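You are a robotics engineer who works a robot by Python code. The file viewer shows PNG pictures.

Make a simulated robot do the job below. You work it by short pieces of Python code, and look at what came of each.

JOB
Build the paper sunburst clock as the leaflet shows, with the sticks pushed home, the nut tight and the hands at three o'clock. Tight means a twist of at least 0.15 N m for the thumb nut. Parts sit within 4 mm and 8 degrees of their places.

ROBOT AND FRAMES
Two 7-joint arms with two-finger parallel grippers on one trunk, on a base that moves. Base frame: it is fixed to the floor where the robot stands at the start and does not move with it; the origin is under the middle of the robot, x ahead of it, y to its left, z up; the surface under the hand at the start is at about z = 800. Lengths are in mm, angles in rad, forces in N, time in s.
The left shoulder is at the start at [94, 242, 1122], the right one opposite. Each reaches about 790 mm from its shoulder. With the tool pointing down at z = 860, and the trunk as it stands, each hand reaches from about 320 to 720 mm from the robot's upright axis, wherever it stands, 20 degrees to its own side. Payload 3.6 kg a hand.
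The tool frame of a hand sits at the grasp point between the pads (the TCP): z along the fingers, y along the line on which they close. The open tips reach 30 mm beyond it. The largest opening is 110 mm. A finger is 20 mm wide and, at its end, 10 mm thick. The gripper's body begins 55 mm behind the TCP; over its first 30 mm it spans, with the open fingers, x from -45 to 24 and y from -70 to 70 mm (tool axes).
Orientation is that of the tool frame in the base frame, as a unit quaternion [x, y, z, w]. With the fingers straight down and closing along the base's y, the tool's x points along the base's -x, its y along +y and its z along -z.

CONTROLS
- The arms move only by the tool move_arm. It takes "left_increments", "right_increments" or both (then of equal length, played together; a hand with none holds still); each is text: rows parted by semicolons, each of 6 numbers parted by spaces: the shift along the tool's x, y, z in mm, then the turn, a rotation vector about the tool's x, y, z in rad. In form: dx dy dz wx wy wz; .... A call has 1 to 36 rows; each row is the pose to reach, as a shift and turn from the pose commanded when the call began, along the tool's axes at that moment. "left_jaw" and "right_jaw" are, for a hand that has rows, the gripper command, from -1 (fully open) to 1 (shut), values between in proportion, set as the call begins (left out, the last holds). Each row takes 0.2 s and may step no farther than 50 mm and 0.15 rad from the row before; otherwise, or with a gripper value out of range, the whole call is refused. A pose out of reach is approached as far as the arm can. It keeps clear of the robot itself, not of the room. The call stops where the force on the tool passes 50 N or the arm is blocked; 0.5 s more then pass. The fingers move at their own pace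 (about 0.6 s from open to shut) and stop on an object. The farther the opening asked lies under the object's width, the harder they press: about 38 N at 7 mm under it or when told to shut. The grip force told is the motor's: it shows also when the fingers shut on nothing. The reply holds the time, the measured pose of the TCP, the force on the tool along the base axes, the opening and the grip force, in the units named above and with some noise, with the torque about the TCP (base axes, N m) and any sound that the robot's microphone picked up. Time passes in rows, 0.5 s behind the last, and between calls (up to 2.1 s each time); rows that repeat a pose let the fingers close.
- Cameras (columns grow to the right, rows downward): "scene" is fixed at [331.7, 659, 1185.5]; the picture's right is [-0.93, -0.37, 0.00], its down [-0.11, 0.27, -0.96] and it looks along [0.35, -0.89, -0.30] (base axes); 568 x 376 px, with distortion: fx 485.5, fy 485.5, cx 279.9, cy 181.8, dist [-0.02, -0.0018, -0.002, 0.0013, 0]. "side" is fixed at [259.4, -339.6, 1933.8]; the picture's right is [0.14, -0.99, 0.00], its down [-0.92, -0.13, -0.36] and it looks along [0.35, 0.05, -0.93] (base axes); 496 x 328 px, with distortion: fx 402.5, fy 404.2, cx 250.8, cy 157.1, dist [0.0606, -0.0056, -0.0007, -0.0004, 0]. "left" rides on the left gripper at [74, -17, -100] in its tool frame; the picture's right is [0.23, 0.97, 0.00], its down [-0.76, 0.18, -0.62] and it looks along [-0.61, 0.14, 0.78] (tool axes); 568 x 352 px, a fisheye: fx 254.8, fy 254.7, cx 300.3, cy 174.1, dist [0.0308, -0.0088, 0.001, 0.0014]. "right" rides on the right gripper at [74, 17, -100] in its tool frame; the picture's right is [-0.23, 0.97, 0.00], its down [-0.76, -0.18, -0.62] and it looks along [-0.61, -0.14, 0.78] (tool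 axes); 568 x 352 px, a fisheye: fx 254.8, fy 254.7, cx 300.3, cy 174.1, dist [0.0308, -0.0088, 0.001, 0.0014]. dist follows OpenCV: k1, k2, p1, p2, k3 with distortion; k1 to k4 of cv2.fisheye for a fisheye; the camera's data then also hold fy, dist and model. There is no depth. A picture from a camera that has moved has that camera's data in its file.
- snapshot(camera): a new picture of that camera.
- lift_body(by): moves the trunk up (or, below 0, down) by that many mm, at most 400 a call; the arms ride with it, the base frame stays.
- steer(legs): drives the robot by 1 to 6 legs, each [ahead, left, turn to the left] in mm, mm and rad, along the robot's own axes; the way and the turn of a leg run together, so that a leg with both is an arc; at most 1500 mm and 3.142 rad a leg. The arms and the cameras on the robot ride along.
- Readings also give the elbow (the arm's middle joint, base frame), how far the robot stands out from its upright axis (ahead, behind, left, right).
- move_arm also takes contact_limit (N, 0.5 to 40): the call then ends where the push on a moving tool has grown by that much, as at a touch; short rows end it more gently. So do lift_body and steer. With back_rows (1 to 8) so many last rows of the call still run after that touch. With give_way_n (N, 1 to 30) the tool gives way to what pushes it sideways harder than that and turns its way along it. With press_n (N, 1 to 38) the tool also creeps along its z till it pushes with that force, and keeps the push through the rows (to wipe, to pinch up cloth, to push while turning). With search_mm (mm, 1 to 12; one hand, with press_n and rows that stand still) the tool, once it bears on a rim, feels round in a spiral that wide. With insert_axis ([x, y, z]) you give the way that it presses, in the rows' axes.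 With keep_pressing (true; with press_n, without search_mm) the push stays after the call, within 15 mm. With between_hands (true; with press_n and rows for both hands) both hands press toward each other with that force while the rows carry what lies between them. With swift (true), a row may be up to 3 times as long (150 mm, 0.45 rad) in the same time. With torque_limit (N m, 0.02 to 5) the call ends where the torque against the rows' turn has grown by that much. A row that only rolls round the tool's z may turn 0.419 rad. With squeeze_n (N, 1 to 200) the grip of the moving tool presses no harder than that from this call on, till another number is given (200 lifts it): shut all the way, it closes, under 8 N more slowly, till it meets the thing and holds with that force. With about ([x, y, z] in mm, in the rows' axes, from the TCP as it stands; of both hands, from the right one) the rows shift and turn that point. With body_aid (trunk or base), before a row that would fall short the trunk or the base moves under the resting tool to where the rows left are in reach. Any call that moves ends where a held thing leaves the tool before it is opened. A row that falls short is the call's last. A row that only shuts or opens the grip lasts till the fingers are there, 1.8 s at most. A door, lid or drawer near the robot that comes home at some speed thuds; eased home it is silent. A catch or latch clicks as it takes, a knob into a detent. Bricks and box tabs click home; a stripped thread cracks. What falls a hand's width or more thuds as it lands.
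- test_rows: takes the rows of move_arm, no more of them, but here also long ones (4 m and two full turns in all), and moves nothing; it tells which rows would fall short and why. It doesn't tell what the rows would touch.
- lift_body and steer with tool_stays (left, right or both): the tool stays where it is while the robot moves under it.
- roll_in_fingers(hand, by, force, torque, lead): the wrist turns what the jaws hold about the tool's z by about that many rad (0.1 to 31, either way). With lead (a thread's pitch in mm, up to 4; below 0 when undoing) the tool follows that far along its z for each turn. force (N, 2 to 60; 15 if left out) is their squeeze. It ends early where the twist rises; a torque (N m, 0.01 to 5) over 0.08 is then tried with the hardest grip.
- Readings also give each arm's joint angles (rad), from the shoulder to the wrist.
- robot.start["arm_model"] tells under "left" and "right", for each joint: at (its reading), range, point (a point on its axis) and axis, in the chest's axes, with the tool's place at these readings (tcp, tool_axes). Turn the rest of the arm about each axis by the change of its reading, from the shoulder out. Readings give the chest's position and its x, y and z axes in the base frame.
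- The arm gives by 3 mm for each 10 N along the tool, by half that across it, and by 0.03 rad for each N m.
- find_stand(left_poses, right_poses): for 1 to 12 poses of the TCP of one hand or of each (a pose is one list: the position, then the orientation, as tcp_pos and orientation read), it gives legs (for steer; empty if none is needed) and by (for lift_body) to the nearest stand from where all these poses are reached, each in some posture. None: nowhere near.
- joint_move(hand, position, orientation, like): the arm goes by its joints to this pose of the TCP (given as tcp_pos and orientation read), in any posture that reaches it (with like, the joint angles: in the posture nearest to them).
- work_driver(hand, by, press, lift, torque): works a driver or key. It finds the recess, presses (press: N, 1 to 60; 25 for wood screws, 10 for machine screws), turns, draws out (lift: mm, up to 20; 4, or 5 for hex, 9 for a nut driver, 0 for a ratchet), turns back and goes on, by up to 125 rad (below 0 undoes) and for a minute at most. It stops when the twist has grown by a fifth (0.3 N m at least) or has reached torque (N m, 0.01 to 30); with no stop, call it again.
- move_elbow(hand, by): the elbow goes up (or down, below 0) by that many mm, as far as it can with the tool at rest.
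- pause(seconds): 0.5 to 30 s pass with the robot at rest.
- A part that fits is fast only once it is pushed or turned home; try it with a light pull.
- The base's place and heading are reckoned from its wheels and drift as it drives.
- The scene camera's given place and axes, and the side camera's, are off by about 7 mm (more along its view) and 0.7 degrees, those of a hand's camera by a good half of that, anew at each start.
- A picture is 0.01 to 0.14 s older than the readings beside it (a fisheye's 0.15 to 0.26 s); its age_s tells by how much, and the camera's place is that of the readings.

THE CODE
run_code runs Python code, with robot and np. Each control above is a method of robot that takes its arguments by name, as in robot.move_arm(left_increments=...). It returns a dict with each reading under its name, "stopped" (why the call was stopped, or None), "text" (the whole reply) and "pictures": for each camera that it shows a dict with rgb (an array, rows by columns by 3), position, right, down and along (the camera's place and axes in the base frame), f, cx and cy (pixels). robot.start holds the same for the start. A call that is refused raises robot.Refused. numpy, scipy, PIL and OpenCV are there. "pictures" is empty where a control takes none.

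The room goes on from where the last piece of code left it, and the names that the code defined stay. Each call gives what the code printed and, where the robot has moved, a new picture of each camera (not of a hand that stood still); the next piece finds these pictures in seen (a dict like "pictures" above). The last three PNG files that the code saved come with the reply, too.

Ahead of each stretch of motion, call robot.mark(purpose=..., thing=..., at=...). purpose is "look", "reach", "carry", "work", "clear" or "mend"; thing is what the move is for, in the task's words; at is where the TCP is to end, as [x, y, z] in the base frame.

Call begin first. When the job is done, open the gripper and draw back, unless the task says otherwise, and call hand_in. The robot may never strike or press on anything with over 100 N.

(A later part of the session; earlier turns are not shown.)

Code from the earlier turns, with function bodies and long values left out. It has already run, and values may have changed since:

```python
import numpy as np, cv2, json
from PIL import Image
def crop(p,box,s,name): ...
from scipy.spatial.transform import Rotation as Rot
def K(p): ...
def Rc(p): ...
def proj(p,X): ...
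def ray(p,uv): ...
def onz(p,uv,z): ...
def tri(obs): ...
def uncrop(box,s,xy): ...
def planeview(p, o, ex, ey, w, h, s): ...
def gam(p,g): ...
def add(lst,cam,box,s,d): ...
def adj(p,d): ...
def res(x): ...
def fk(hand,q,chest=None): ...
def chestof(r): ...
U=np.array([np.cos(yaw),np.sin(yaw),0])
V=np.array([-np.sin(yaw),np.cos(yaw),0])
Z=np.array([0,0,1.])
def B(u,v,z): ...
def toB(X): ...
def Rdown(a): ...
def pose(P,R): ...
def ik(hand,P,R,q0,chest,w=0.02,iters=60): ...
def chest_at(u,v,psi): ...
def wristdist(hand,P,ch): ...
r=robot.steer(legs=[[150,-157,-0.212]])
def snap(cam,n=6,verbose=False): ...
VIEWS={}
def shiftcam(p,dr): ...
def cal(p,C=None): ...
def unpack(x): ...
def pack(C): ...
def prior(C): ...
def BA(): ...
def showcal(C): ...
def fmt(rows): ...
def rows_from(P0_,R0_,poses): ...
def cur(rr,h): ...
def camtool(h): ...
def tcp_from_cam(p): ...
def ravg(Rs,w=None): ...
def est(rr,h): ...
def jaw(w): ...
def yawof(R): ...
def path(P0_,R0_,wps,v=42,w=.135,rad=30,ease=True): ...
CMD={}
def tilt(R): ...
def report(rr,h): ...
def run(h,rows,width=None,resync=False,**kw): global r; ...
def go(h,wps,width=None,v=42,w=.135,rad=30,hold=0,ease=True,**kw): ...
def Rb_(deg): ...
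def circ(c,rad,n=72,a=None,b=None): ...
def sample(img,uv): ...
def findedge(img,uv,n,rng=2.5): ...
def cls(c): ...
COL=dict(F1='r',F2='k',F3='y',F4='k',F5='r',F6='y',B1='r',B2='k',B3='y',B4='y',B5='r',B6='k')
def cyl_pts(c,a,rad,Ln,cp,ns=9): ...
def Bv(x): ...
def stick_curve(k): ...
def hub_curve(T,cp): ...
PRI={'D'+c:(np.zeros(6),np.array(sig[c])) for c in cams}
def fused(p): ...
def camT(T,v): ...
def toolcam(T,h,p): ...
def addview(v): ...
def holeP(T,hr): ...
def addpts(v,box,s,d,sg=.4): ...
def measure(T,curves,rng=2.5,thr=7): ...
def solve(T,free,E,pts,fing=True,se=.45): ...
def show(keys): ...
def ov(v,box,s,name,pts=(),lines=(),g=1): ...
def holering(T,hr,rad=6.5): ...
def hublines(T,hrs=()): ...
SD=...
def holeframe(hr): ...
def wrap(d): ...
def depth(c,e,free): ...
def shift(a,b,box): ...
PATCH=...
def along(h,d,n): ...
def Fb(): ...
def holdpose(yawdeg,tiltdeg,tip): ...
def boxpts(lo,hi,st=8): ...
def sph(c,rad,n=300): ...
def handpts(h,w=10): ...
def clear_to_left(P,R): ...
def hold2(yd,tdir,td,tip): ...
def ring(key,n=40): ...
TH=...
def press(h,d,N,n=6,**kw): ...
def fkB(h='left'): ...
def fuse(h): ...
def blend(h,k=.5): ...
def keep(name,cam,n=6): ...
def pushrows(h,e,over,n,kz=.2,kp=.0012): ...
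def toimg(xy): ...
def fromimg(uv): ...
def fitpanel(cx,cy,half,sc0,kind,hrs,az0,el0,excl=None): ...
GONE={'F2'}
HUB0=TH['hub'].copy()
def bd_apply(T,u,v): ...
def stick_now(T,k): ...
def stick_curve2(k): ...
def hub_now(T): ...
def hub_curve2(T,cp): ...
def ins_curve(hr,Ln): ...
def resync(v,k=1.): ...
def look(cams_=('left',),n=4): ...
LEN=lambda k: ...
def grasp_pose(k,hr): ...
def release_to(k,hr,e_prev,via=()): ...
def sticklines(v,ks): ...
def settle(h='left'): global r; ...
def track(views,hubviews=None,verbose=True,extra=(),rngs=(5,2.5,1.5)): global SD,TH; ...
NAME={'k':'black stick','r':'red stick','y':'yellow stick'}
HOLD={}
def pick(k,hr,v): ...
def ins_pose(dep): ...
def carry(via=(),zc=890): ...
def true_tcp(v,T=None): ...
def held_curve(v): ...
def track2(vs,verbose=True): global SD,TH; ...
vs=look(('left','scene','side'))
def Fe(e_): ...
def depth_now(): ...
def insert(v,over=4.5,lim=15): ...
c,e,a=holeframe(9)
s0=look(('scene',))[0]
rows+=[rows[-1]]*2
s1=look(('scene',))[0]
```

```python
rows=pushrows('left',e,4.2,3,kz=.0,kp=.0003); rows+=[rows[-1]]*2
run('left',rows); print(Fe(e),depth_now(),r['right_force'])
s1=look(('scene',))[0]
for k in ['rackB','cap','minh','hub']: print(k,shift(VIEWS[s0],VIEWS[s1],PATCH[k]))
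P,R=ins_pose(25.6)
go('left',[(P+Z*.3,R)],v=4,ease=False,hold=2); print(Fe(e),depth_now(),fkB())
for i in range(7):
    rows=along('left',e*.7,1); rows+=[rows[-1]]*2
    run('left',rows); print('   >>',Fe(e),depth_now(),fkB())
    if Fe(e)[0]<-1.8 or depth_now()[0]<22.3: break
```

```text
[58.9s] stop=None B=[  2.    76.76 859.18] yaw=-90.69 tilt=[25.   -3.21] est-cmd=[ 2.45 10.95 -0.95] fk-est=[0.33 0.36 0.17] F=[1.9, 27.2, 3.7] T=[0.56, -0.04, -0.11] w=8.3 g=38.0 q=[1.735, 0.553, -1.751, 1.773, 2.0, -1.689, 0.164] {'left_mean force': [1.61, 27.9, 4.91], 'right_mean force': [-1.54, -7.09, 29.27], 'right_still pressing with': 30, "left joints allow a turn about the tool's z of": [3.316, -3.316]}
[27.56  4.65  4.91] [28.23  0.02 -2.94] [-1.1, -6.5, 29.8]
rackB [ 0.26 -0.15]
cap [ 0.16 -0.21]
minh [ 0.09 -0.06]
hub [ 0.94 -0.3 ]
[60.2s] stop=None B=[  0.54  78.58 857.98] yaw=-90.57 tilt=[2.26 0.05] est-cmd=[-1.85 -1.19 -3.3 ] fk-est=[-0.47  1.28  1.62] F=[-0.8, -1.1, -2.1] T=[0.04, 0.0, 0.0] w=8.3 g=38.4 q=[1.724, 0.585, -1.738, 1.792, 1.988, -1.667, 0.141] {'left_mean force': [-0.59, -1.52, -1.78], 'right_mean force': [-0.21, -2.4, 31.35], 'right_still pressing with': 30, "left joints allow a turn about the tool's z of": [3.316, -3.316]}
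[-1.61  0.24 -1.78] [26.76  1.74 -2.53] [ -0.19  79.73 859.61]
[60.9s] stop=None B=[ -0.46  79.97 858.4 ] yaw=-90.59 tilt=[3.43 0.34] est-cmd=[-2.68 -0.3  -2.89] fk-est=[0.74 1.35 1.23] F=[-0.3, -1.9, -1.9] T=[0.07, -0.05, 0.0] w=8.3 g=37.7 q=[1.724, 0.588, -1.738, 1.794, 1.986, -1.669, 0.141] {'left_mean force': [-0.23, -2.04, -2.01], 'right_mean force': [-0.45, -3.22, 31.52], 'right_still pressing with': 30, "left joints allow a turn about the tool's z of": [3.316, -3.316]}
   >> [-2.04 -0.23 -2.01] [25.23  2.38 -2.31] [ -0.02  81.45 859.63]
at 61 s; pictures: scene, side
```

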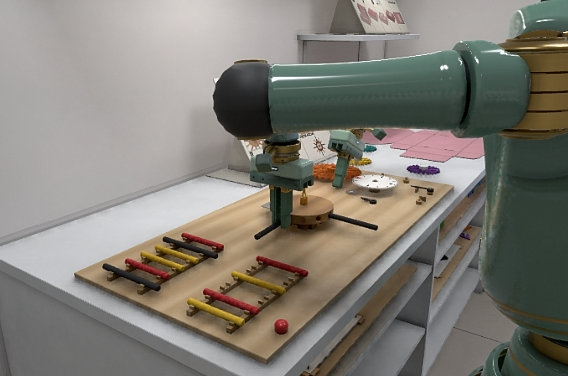

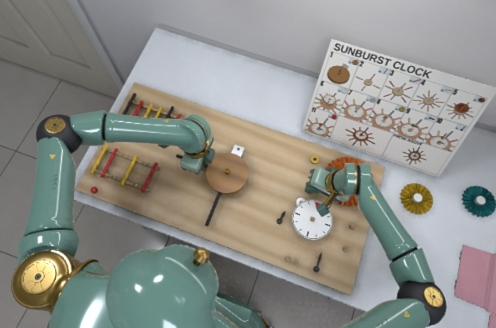

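```python
vs2=look(('left','scene','side','right'),6)
print('stick in hand',shift(VIEWS[vs[0]],VIEWS[vs2[0]],(318,4,356,40)))
for k in ['rackB','cap','minh']: print(k,shift(VIEWS[s0],VIEWS[vs2[1]],PATCH[k]))
a1=ov(s0,(240,175,390,245),8,None,lines=hublines(TH,[7,8])); a2=ov(s1,(240,175,390,245),8,None,lines=hublines(TH,[7,8])); a3=ov(vs2[1],(240,175,390,245),8,None,lines=hublines(TH,[7,8]))
Image.fromarray(np.vstack([a1,a2,a3])).save('a.png')
b1=ov('right22',(450,0,568,125),5,None,lines=hublines(TH,[1,2,3])); b2=ov(vs2[3],(450,0,568,125),5,None,lines=hublines(TH,[1,2,3]))
Image.fromarray(np.hstack([b1,b2])).save('b.png')
c1=ov(vs[0],(190,0,400,230),3,None); c2=ov(vs2[0],(190,0,400,230),3,None,lines=hublines(TH,[8,9]))
Image.fromarray(np.hstack([c1,c2])).save('c.png')
```

```text
stick in hand [ 1.29 -6.28]
rackB [ 0.24 -0.14]
cap [ 0.17 -0.23]
minh [ 0.08 -0.04]
at 61 s; pictures: a.png, b.png, c.png
```

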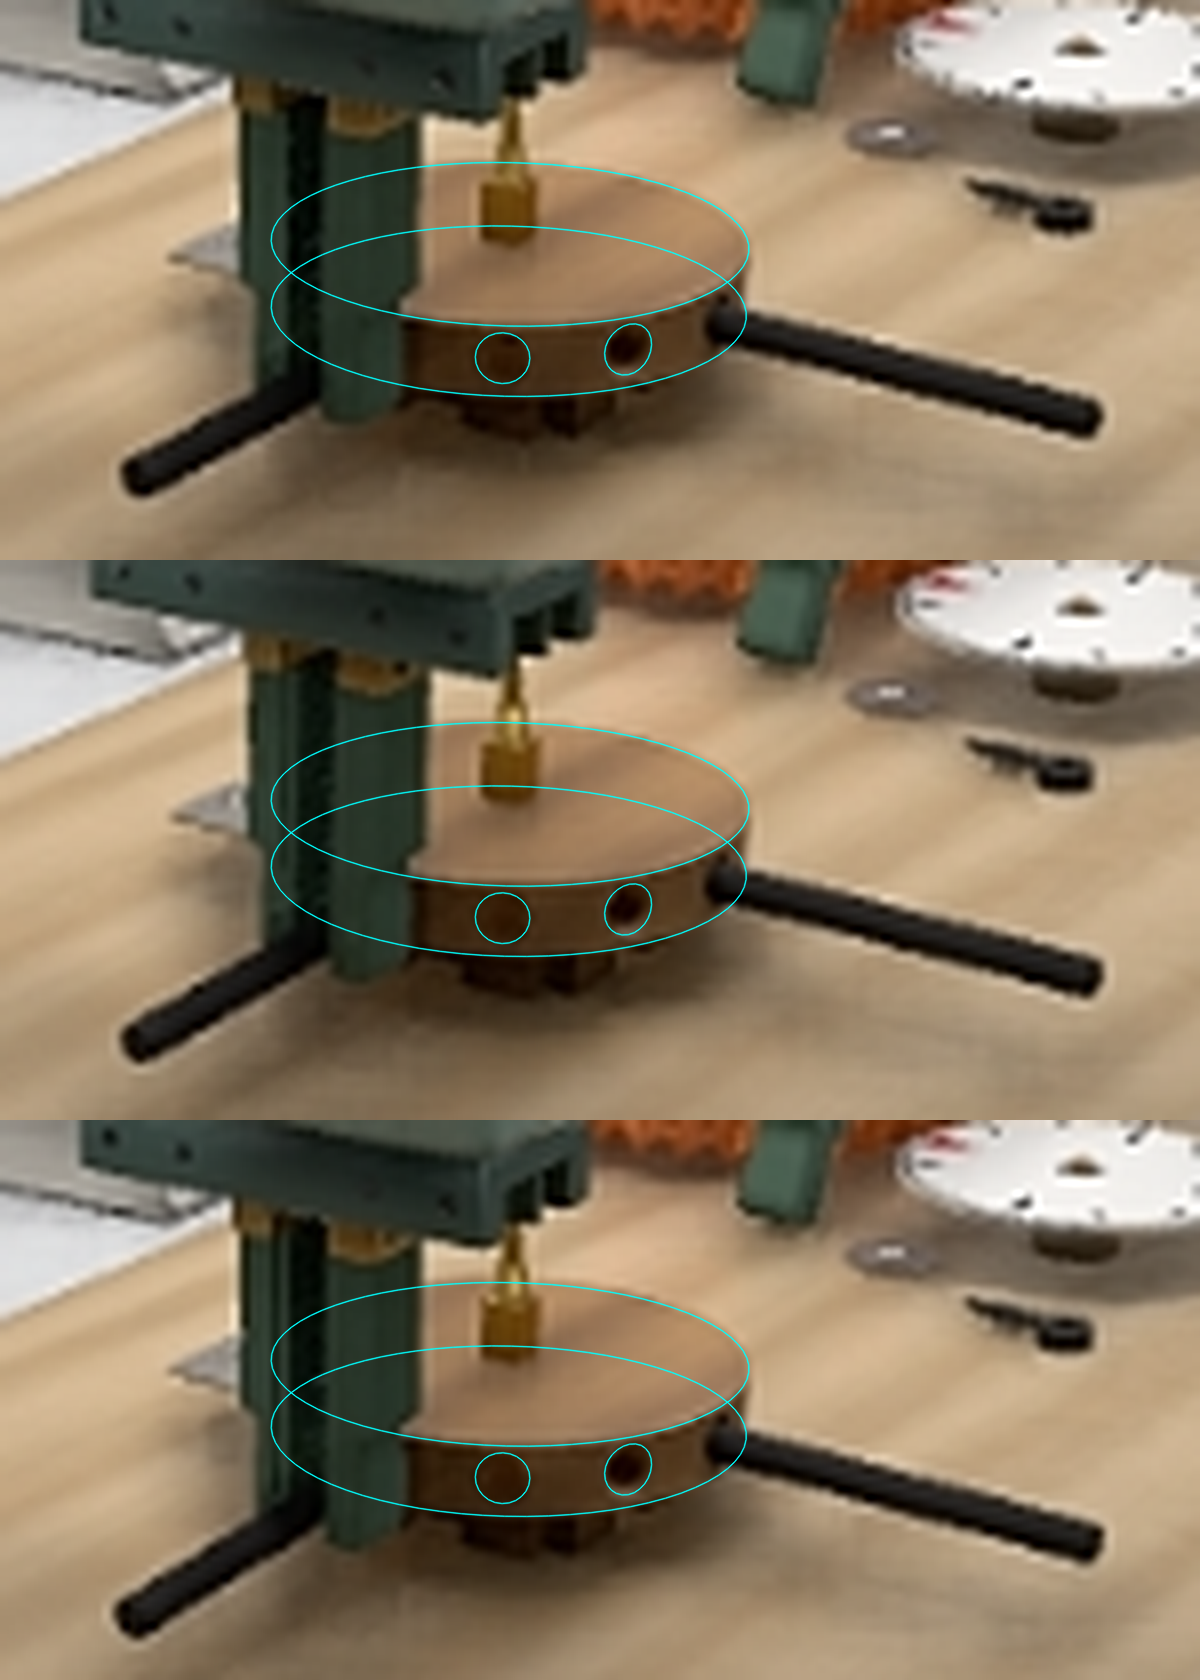

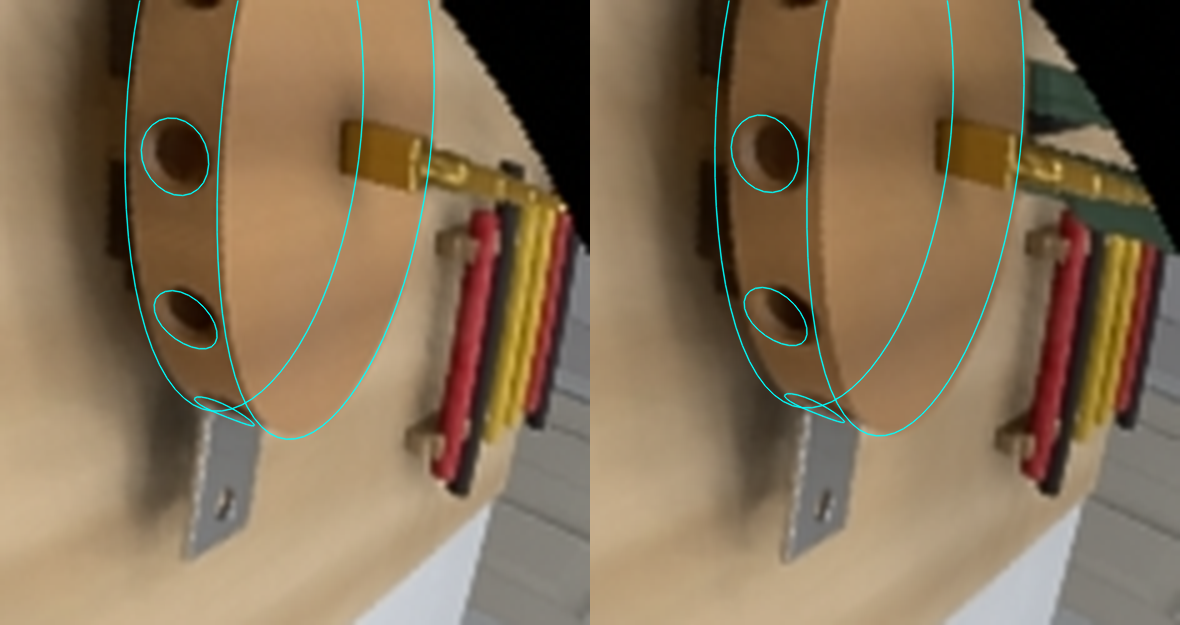

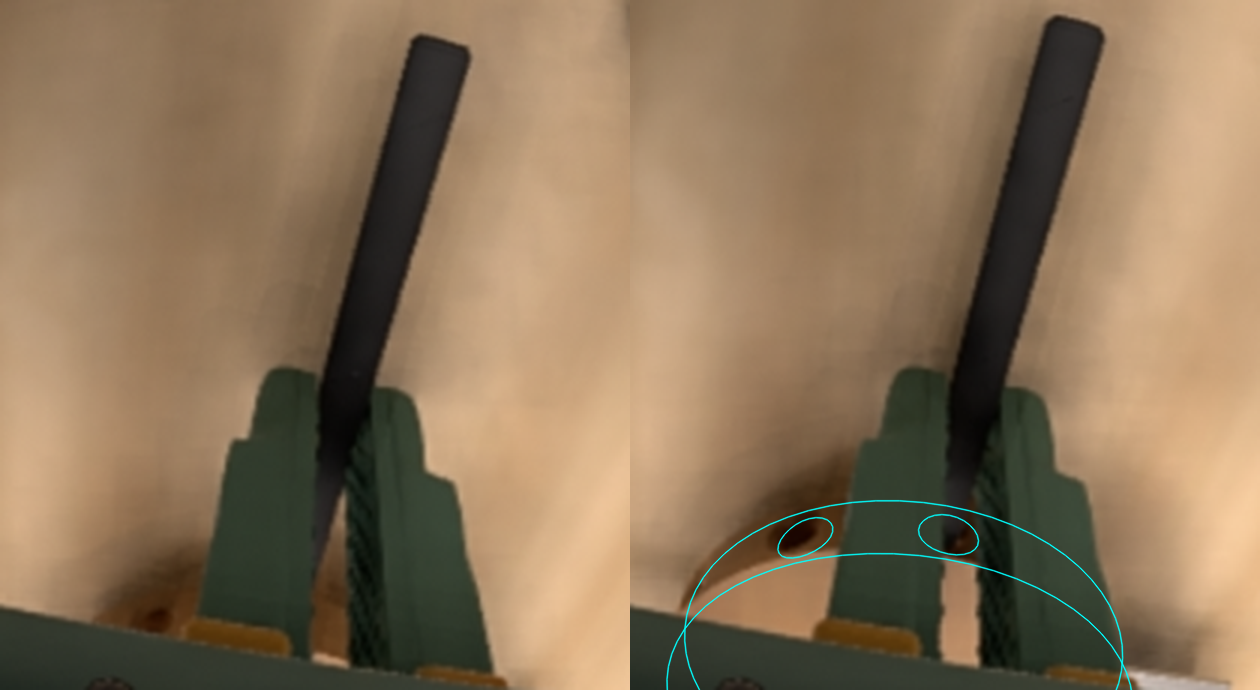

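```python
t=np.cross(Z,-e)
P,R=CMD['left']; Rn=Rot.from_rotvec(t*.022).as_matrix()@R; g=np.array([0,0,24.])
Pn=P+R@g-Rn@g
rows=rows_from(P,R,[(Pn,Rn)]*3)
run('left',rows); print('   >>',Fe(e),fkB())
for i in range(3):
    rows=along('left',e*1.1,1); rows+=[rows[-1]]*2
    run('left',rows); print('   >>',Fe(e),fkB())
    if Fe(e)[0]<-3.2: break
vs3=look(('left','scene','right'),6)
print('stick in hand',shift(VIEWS[vs2[0]],VIEWS[vs3[0]],(318,2,356,40)))
a1=ov(s0,(240,175,390,245),8,None,lines=hublines(TH,[7,8])); a3=ov(vs3[1],(240,175,390,245),8,None,lines=hublines(TH,[7,8]))
Image.fromarray(np.vstack([a1,a3])).save('a.png')
```

```text
[61.6s] stop=None B=[  0.54  81.76 858.65] yaw=-90.53 tilt=[23.22 -3.77] est-cmd=[-1.2   1.75 -2.63] fk-est=[-1.62 -0.15  1.26] F=[-0.4, 0.1, -0.9] T=[0.01, -0.02, 0.02] w=8.3 g=38.1 q=[1.733, 0.576, -1.749, 1.791, 1.995, -1.684, 0.157] {'left_mean force': [-0.11, -0.02, -0.61], 'right_mean force': [-1.29, -3.88, 31.53], 'right_still pressing with': 30, "left joints allow a turn about the tool's z of": [3.316, -3.316]}
   >> [-0.04  0.1  -0.61] [ -1.01  81.27 859.91]
[62.3s] stop=None B=[ -0.21  81.63 859.18] yaw=-90.53 tilt=[23.51 -4.12] est-cmd=[-2.21  0.71 -2.1 ] fk-est=[-0.1   0.62  1.53] F=[-0.5, -0.7, -1.6] T=[0.02, -0.01, 0.02] w=8.3 g=38.4 q=[1.735, 0.579, -1.749, 1.792, 1.995, -1.684, 0.157] {'left_mean force': [-0.08, -0.97, -1.17], 'right_mean force': [-0.73, -3.36, 31.29], 'right_still pressing with': 30, "left joints allow a turn about the tool's z of": [3.316, -3.316]}
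   >> [-0.96 -0.14 -1.17] [ -0.44  82.22 860.71]
[63.1s] stop=None B=[  0.25  82.76 859.95] yaw=-90.61 tilt=[22.6  -3.88] est-cmd=[-1.78  0.64 -1.34] fk-est=[-0.29  1.47  0.75] F=[0.1, -0.9, -1.3] T=[0.06, 0.0, -0.03] w=8.3 g=37.9 q=[1.735, 0.583, -1.749, 1.792, 1.997, -1.686, 0.152] {'left_mean force': [-0.25, -0.29, -0.8], 'right_mean force': [-1.09, -3.58, 31.46], 'right_still pressing with': 30, "left joints allow a turn about the tool's z of": [3.316, -3.316]}
   >> [-0.34  0.18 -0.8 ] [ -0.35  84.13 860.7 ]
[63.8s] stop=None B=[  0.72  82.89 859.16] yaw=-90.55 tilt=[22.38 -3.15] est-cmd=[-1.53 -0.4  -2.12] fk-est=[-0.73  2.3   0.75] F=[0.0, -0.9, -0.9] T=[0.01, -0.01, -0.01] w=8.3 g=38.0 q=[1.733, 0.586, -1.749, 1.794, 1.993, -1.684, 0.152] {'left_mean force': [0.41, -0.33, -0.87], 'right_mean force': [-0.73, -3.09, 31.5], 'right_still pressing with': 30, "left joints allow a turn about the tool's z of": [3.316, -3.316]}
   >> [-0.23 -0.47 -0.87] [ -0.48  84.98 859.91]
stick in hand [-0.05  0.01]
at 64 s; pictures: scene, left, side, a.png
```

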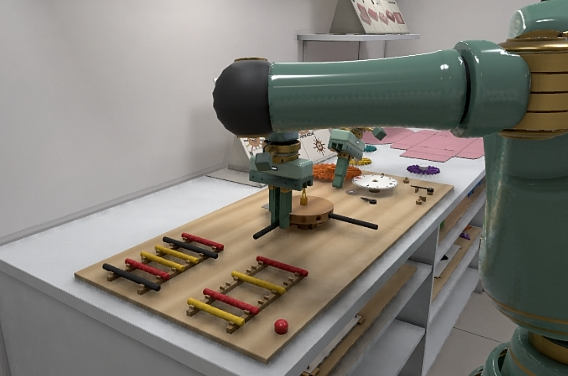

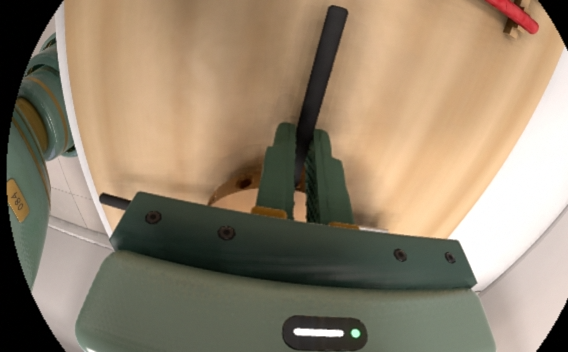

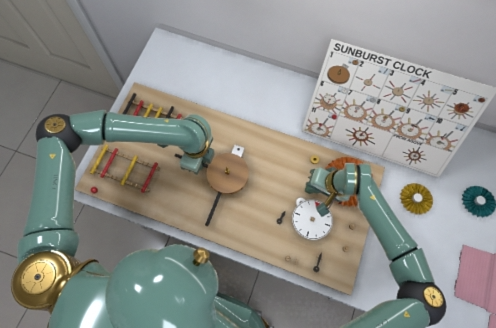

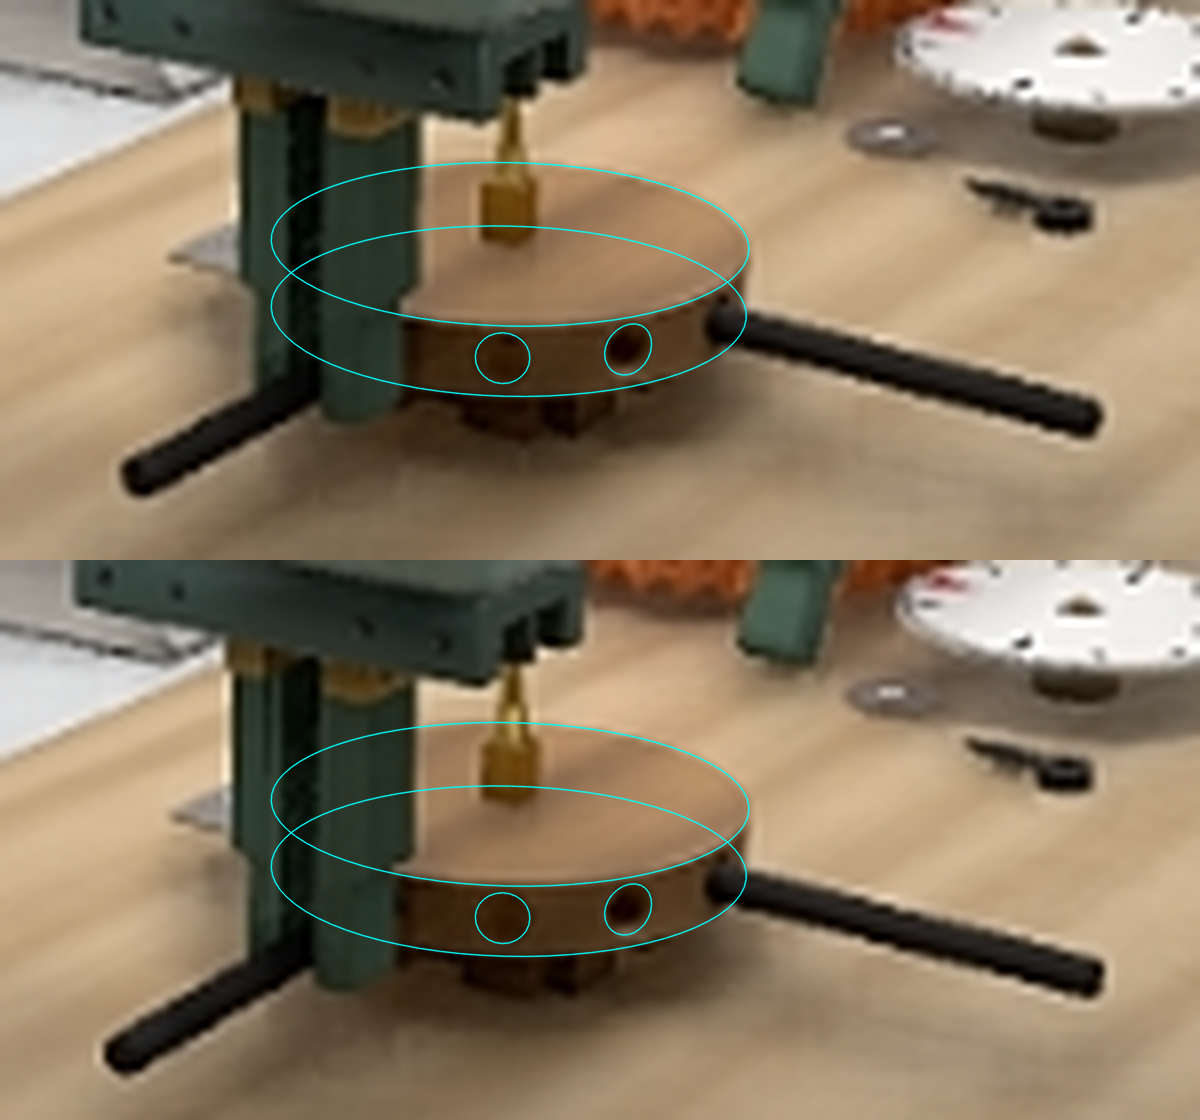

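```python
rows=pushrows('left',e,11,4,kz=.03,kp=.0008); rows+=[rows[-1]]
run('left',rows); print(Fe(e),fkB())
assert Fe(e)[0]>4
def release_to(k,hr,e_prev,via=(),zc=896):
    P,R=CMD['left']; Pm,_=fuse('left')
    G,Rg=grasp_pose(k,hr); back=P+e_prev*((Pm-P)@e_prev+.5)
    pre=rows_from(P,R,[((P+back)/2,R),(back,R)])
    up=back.copy(); up[2]=zc
    rows=path(back,R,[(up,R)]+list(via)+[(G+Z*max(50,zc-846),Rg),(G+Z*34,Rg)],rad=24)
    rows=pre+[np.r_[x[:3]+pre[-1][:3],x[3:]] for x in rows]
    robot.mark(purpose='reach',thing=NAME[COL[k]],at=list(G))
    run('left',rows,width=23); settle()
    vs=look(('left','scene','side')); track(vs); print('at',toB(true_tcp(vs[0])[0]),'want',toB(grasp_pose(k,hr)[0]))
    return vs
vs=release_to('B2',12,e)
ov(vs[0],(150,0,440,200),4,'a.png',pts=sticklines(vs[0],['B1','B2','B3','B4']))
```

```text
[64.9s] stop=None B=[  1.22  76.18 859.46] yaw=-90.88 tilt=[19.77 -1.92] est-cmd=[-0.01  3.66 -1.5 ] fk-est=[-0.2   1.56  1.11] F=[1.4, 7.1, -0.1] T=[0.21, -0.04, 0.04] w=8.3 g=38.4 q=[1.733, 0.562, -1.747, 1.78, 1.998, -1.686, 0.155] {'right_still pressing with': 30, "left joints allow a turn about the tool's z of": [3.316, -3.316]}
[ 7.23  0.22 -0.1 ] [  0.69  77.67 860.56]
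[68.5s] stop=None B=[101.   241.13 877.37] yaw=-0.38 tilt=[-1.15 -0.21] est-cmd=[ 0.47  1.79 -2.2 ] fk-est=[ 0.28 -1.52  0.99] F=[0.2, 0.4, -0.5] T=[0.02, -0.04, 0.0] w=22.6 g=0.0 q=[1.876, 0.728, -1.913, 1.354, 2.169, -1.569, 1.054] {'right_still pressing with': 30, "left joints allow a turn about the tool's z of": [4.189, -2.094]}
[69.0s] stop=None B=[100.83 240.88 877.83] yaw=-0.48 tilt=[-0.18 -1.09] est-cmd=[ 0.25  1.58 -1.74] fk-est=[-0.02 -1.63  0.58] F=[-0.4, 0.3, 0.3] T=[-0.02, 0.0, 0.02] w=22.6 g=0.1 q=[1.876, 0.728, -1.913, 1.356, 2.168, -1.569, 1.054] {'left_mean force': [-0.05, 0.01, 0.58], 'right_mean force': [-0.14, -3.39, 29.0], 'right_still pressing with': 30}
bd [ 3.64 -0.9  -2.67] +- [0.21 0.08 0.65] hd [ 0.32 -0.38] hub 1.05 -2.89 -11.8 n 601 med 0.41 {'left31': array([-0.78, -0.4 ,  0.07])}
at [100.84 239.46 877.71] want [100.97 238.88 845.57]
at 69 s; pictures: scene, left, side, a.png
```

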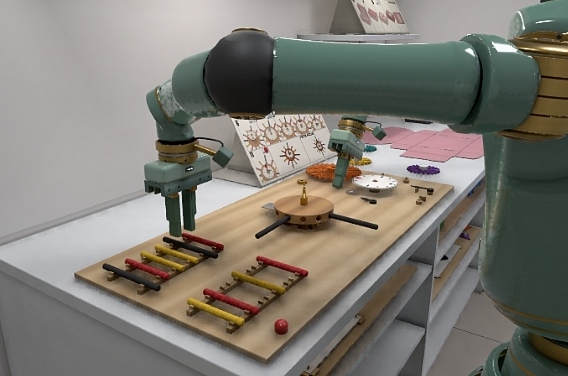

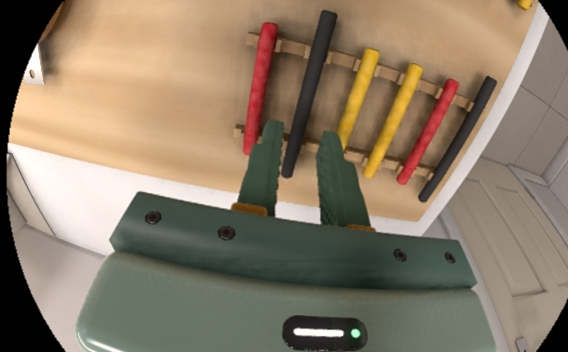

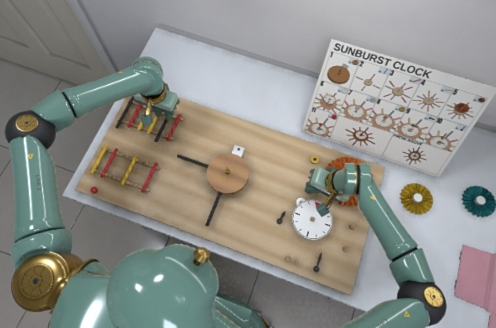

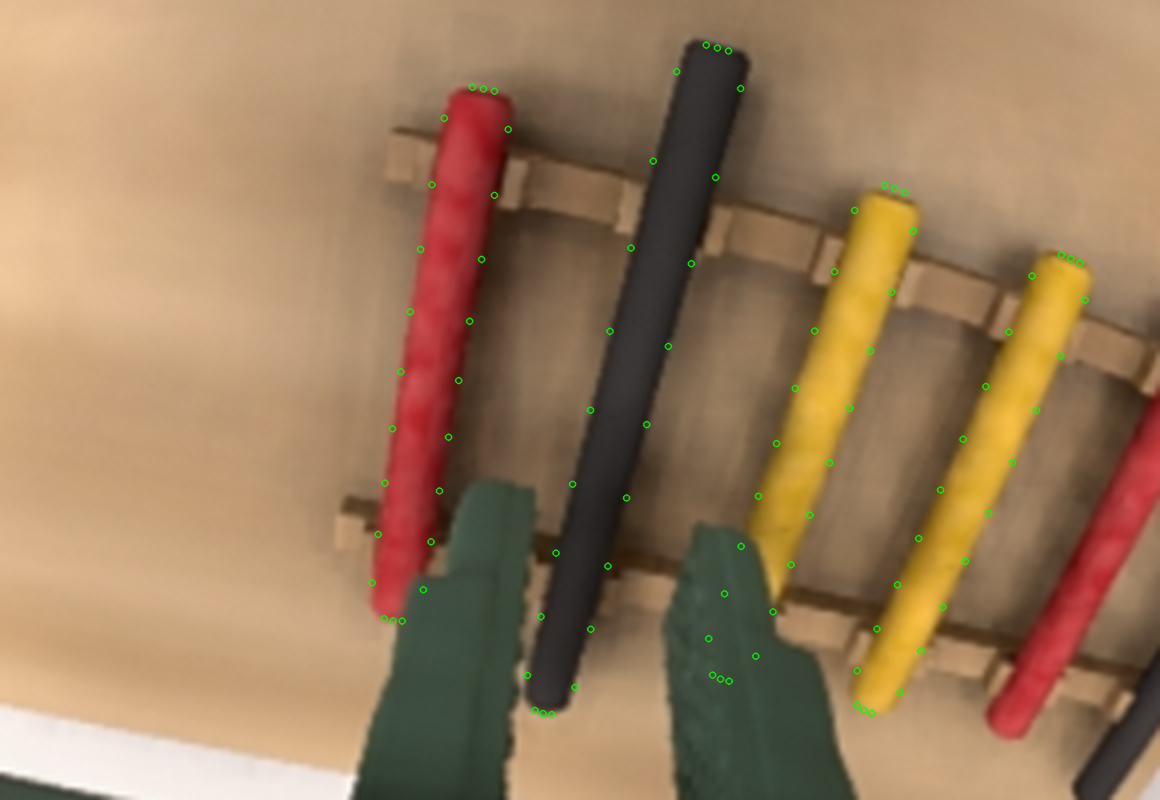

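```python
for k in COL:
    if k[0]=='B': PRI[k]=(TH[k].copy(),np.array([.7,.4,.004]))
track(vs,extra=[k for k in COL if k[0]=='B' and k not in GONE],rngs=(2,1.5))
def pre_insert(via=(),zc=890):
    P,R=CMD['left']; Pi,Ri=ins_pose(-7); up=P.copy(); up[2]=zc; ab=Pi.copy(); ab[2]=max(zc,Pi[2]+30)
    robot.mark(purpose='carry',thing=NAME[COL[HOLD['k']]],at=list(Pi))
    go('left',[(up,R)]+list(via)+[(ab,Ri),(Pi,Ri)],rad=22); settle()
    vs=look(('left','scene','side')); track2(vs)
    hr=HOLD['hr']
    a1=ov(vs[0],(150,0,440,230),3,None,lines=hublines(TH,[hr]))
    a2=ov(vs[1],(215,165,400,250),4.7,None,lines=hublines(TH,[hr]),pts=held_curve(vs[0])(TH,camT(TH,vs[1])['position'])[0][::3])
    Image.fromarray(np.vstack([a1[:,:869],a2[:,:869]])).save('a.png')
    return vs
if pick('B2',12,vs[0]): vs=pre_insert()
```

```text
bd [ 3.64 -0.93 -2.72] +- [0.27 0.11 0.83] hd [ 0.32 -0.36] hub 1.05 -2.9 -11.8 n 597 med 0.39 {'left31': array([-0.79, -0.28,  0.01])}
[70.0s] stop=None B=[100.88 239.78 845.39] yaw=-0.52 tilt=[-0.06 -1.24] est-cmd=[ 0.53  0.84 -0.18] fk-est=[-0.53 -0.69  0.31] F=[0.3, 0.3, 0.7] T=[0.01, -0.04, 0.0] w=22.6 g=0.1 q=[1.806, 0.716, -1.909, 1.332, 2.108, -1.503, 1.026] {'right_still pressing with': 30, "left joints allow a turn about the tool's z of": [4.189, -2.269]}
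[70.5s] stop=None B=[ 99.58 240.06 846.11] yaw=-0.50 tilt=[ 2.59 -0.26] est-cmd=[-0.68  1.39  0.54] fk-est=[ 0.68 -0.55 -0.05] F=[-0.3, 1.1, -0.1] T=[-0.03, 0.0, -0.02] w=8.6 g=37.8 q=[1.808, 0.716, -1.911, 1.333, 2.107, -1.506, 1.03] {'left_mean force': [0.12, 0.14, -0.06], 'right_mean force': [-0.94, -3.32, 29.75], 'right_still pressing with': 30, "left joints allow a turn about the tool's z of": [4.189, -2.269]}
in hand: tip [75.58  0.   22.34] pitch -0.9944591274308006 N [-0.22 -0.82  0.91] lat -0.215122018212121
[73.3s] stop=None B=[143.26  -2.35 860.4 ] yaw=-0.63 tilt=[ 2.1  -1.37] est-cmd=[-0.04  0.69  1.03] fk-est=[-0.79  0.64 -0.27] F=[0.4, -1.0, -0.2] T=[-0.01, -0.01, 0.03] w=8.6 g=38.4 q=[1.754, 0.016, -1.864, 0.763, 2.25, -1.62, 1.204] {'right_still pressing with': 30, "left joints allow a turn about the tool's z of": [4.363, -1.92]}
[73.8s] stop=None B=[143.3   -2.33 860.39] yaw=-0.63 tilt=[ 2.19 -1.3 ] est-cmd=[0.01 0.69 1.03] fk-est=[-0.99  0.54 -0.26] F=[0.1, 0.2, 0.4] T=[0.01, 0.0, -0.01] w=8.6 g=38.2 q=[1.754, 0.016, -1.864, 0.763, 2.251, -1.62, 1.204] {'left_mean force': [0.23, -0.01, 0.2], 'right_mean force': [0.24, -2.6, 29.95], 'right_still pressing with': 30}
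bd [ 3.76 -1.   -2.38] hub 0.95 -2.94 N [-1.11  0.83  0.44] +- [0.32 0.24 0.19] | tip depth -7.6 lat 1.4 up 1.0; axis lat -2.8 up -2.2 mrad
at 74 s; pictures: scene, left, side, a.png
```

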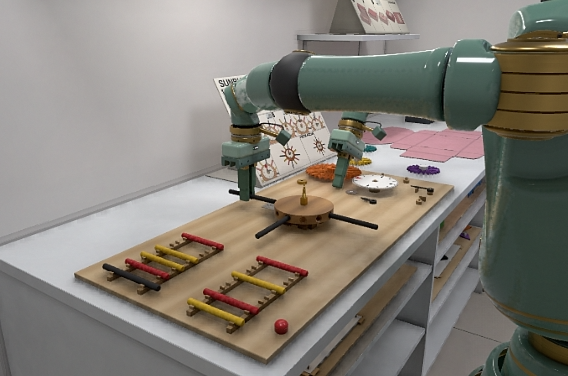

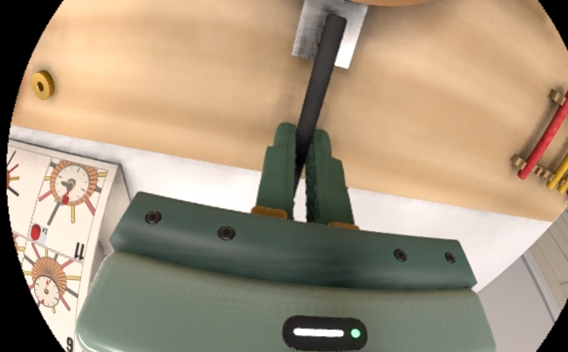

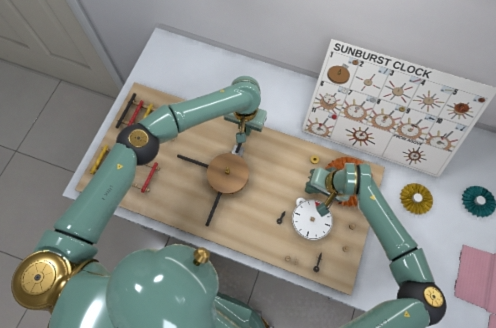

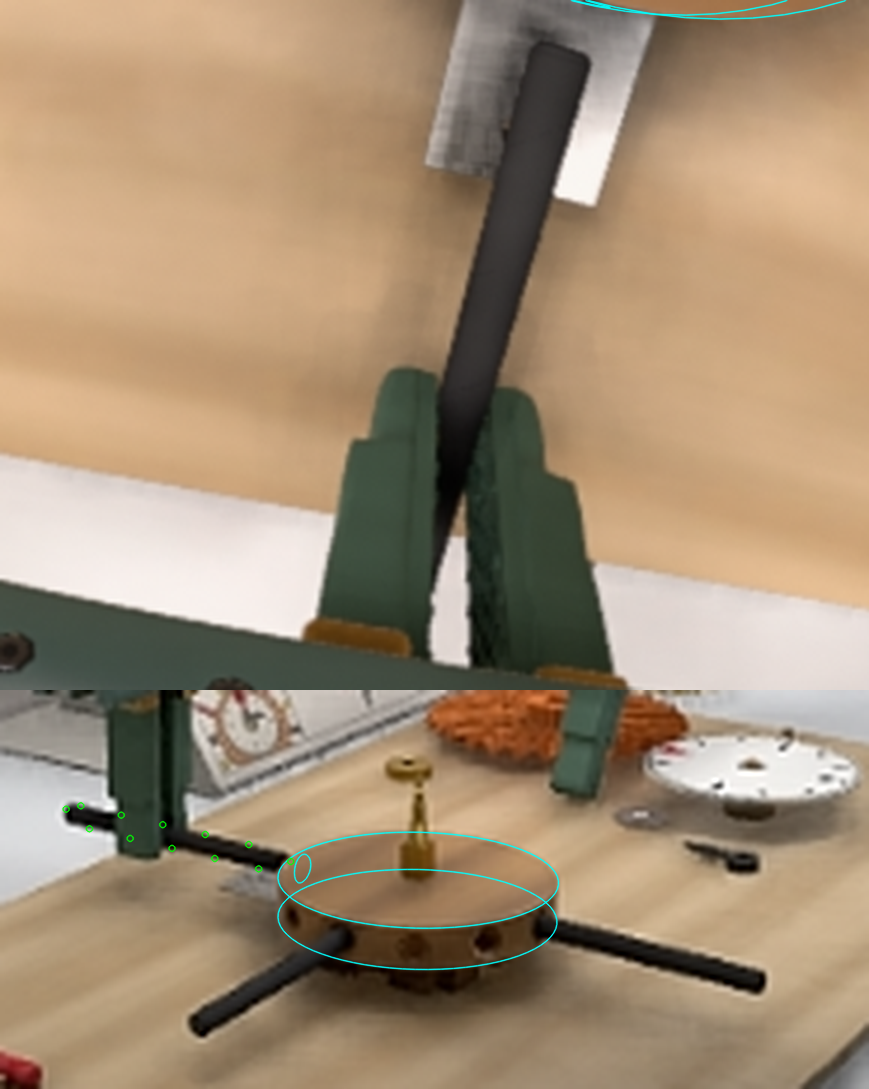

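```python
c,e,a=holeframe(12); q=camT(TH,vs[0])
for xy in [(427,165),(597,205)]:
    d=onz(q,uncrop((150,0),3,xy),827.)-c; print(d@e,d@np.cross(Z,e))
lat=np.mean([(onz(q,uncrop((150,0),3,xy),827.)-c)@np.cross(Z,e) for xy in [(427,165),(597,205)]])
if abs(lat)<1.2: print(insert(vs[0],over=3.8))
```

```text
94.63163479992444 -14.488597462616545
94.2050457038639 16.87683521368625
[76.3s] stop=None B=[109.07  -2.58 857.45] yaw=-0.61 tilt=[0.41 3.31] est-cmd=[ 1.64  1.27 -1.46] fk-est=[-0.01 -0.98  1.61] F=[4.1, 0.1, 0.8] T=[0.02, -0.13, 0.0] w=8.6 g=38.1 q=[1.815, 0.127, -1.922, 1.068, 2.227, -1.534, 1.344] {'right_still pressing with': 30, "left joints allow a turn about the tool's z of": [4.538, -1.92]}
F [3.97 1.01 0.8 ] depth [27.46  1.23 -1.23]
False
at 76 s; pictures: scene, left, side
```

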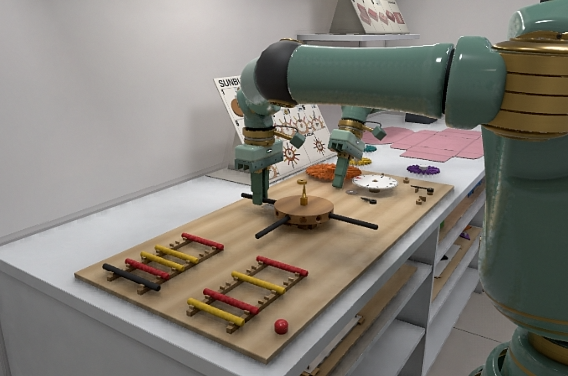

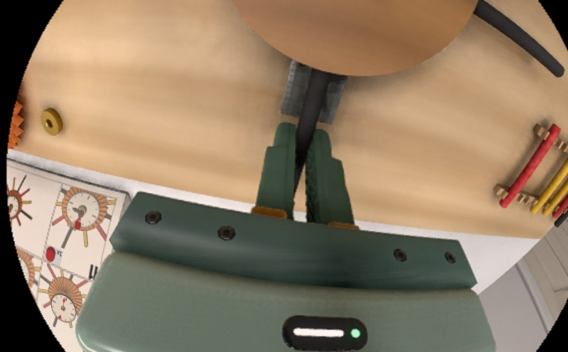

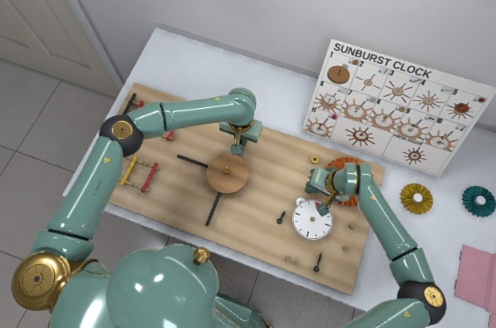

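```python
TH['hd']=np.r_[TH['hd'][:2],0.]
INS={6:'k',9:'k'}
for hr in range(1,13): TH[f'S{hr}']=np.array([35.3,0.,-.008])
def hub_now(T):
    u,v=bd_apply(T,HUB0[0],HUB0[1]); return u+T['hd'][0],v+T['hd'][1],HUB0[5]+T['bd'][2]+T['hd'][2]
def ins_curve(hr):
    def f(T,cp):
        u,v,an=hub_now(T); a_=an-hr*np.pi/6; r0,dy,dp=T[f'S{hr}']; Ln=T['sL'][0 if hr%3==0 else 1]
        e0=np.cos(a_)*U+np.sin(a_)*V; piv=B(u,v,T['hz'][0]-.1)+e0*47; ax=e0+dy*np.cross(Z,e0)+dp*Z; ax/=np.linalg.norm(ax)
        X,O=cyl_pts(piv+ax*(r0+(125 if hr%3==0 else 95)/2-47),ax,T['sr'][0],Ln,cp,ns=13)
        return X,O
    return f
def tab_curve(T,cp):
    u,v,an=hub_now(T); e0=np.cos(an)*U+np.sin(an)*V; n0=np.cross(Z,e0); o=B(u,v,827.)
    X=[o+e0*t+n0*sg*15.6 for t in np.linspace(68,91,7) for sg in(-1,1)]; O=[n0*sg for t in range(7) for sg in(-1,1)]
    X+=[o+e0*94.5+n0*s for s in(-13,-11,-9,9,11,13)]; O+=[e0]*6
    return np.array(X),np.array(O)
def track3(vs,held=False,verbose=True,rngs=(3,1.5)):
    global TH,SD
    lv=vs[0]; PRI['N'+lv]=(np.zeros(6),np.array([.6]*3+[.0015]*3))
    cv_=[(v,stick_curve2(k),COL[k]) for v in vs for k in COL if k not in GONE]+[(v,hub_curve2,'w') for v in vs]+[(v,ins_curve(hr),col) for v in vs for hr,col in INS.items()]
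    if held: cv_+=[(v,held_curve(lv),COL[HOLD['k']]) for v in vs[1:]]
    PRI['bd']=(TH['bd'].copy(),np.array([.5,.5,.0015])); PRI['hd']=(TH['hd'].copy(),np.array([1.,1.,.01]))
    for hr in INS: PRI[f'S{hr}']=(np.array([35.3,0,-.008]),np.array([1.5,.006,.008]))
    for rng in rngs:
        E=measure(TH,[x for x in cv_ if x[0][0] in 'lr'],rng)+measure(TH,[x for x in cv_ if x[0][0]=='s'],1.5)
        TH,SD,rs=solve(TH,['bd','hd','N'+lv]+[f'S{hr}' for hr in INS],E,[],fing=False,se=.45*max(1,rng/2))
    u,v,an=hub_now(TH); TH['hub']=np.array([u,v,HUB0[2],HUB0[3],HUB0[4],an])
    if verbose:
        print('bd',TH['bd']*[1,1,1000],'hd',TH['hd']*[1,1,1000],'+-',SD['hd']*[1,1,1000],'hub',u.round(2),v.round(2),(an*1000).round(1),'N',TH['N'+lv][:3],'r0',{hr:float(TH[f'S{hr}'][0].round(1)) for hr in INS})
        if held:
            P,R=true_tcp(lv); c_,e_,a_=holeframe(HOLD['hr']); d=P+R@HOLD['tip']-c_; ax=R@HOLD['ax']
            print('   tip depth %.1f lat %.1f up %.1f; axis lat %.1f up %.1f mrad'%(60-d@e_,d@np.cross(Z,e_),d[2],ax@np.cross(Z,e_)*1000,ax[2]*1000))
settle(); vs=look(('left','scene','side')); track3(vs,held=True,rngs=(5,3,1.5))
ov(vs[0],(210,0,568,150),3.5,'a.png',lines=hublines(TH,[12]),pts=np.vstack([tab_curve(TH,0)[0],ins_curve(9)(TH,camT(TH,vs[0])['position'])[0]]))
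crop(VIEWS[vs[0]],(0,165,130,345),7,'b.png')
```

```text
[76.8s] stop=None B=[109.02  -2.52 857.46] yaw=-0.60 tilt=[0.45 3.2 ] est-cmd=[ 1.6   1.34 -1.45] fk-est=[ 0.01 -0.99  1.54] F=[4.9, 0.5, 0.9] T=[-0.02, -0.06, -0.02] w=8.6 g=37.8 q=[1.815, 0.127, -1.922, 1.068, 2.227, -1.534, 1.346] {'left_mean force': [4.11, 0.16, 0.61], 'right_mean force': [-1.17, -3.28, 30.08], 'right_still pressing with': 30}
bd [ 3.58 -0.93 -2.67] hd [-0.12  0.23  2.23] +- [0.24 0.18 2.52] hub 0.56 -2.31 -9.5 N [-0.87  0.57 -0.38] r0 {6: 34.5, 9: 34.0}
   tip depth 26.7 lat -0.4 up -0.6; axis lat -0.9 up 1.8 mrad
at 77 s; pictures: scene, side, a.png, b.png
```

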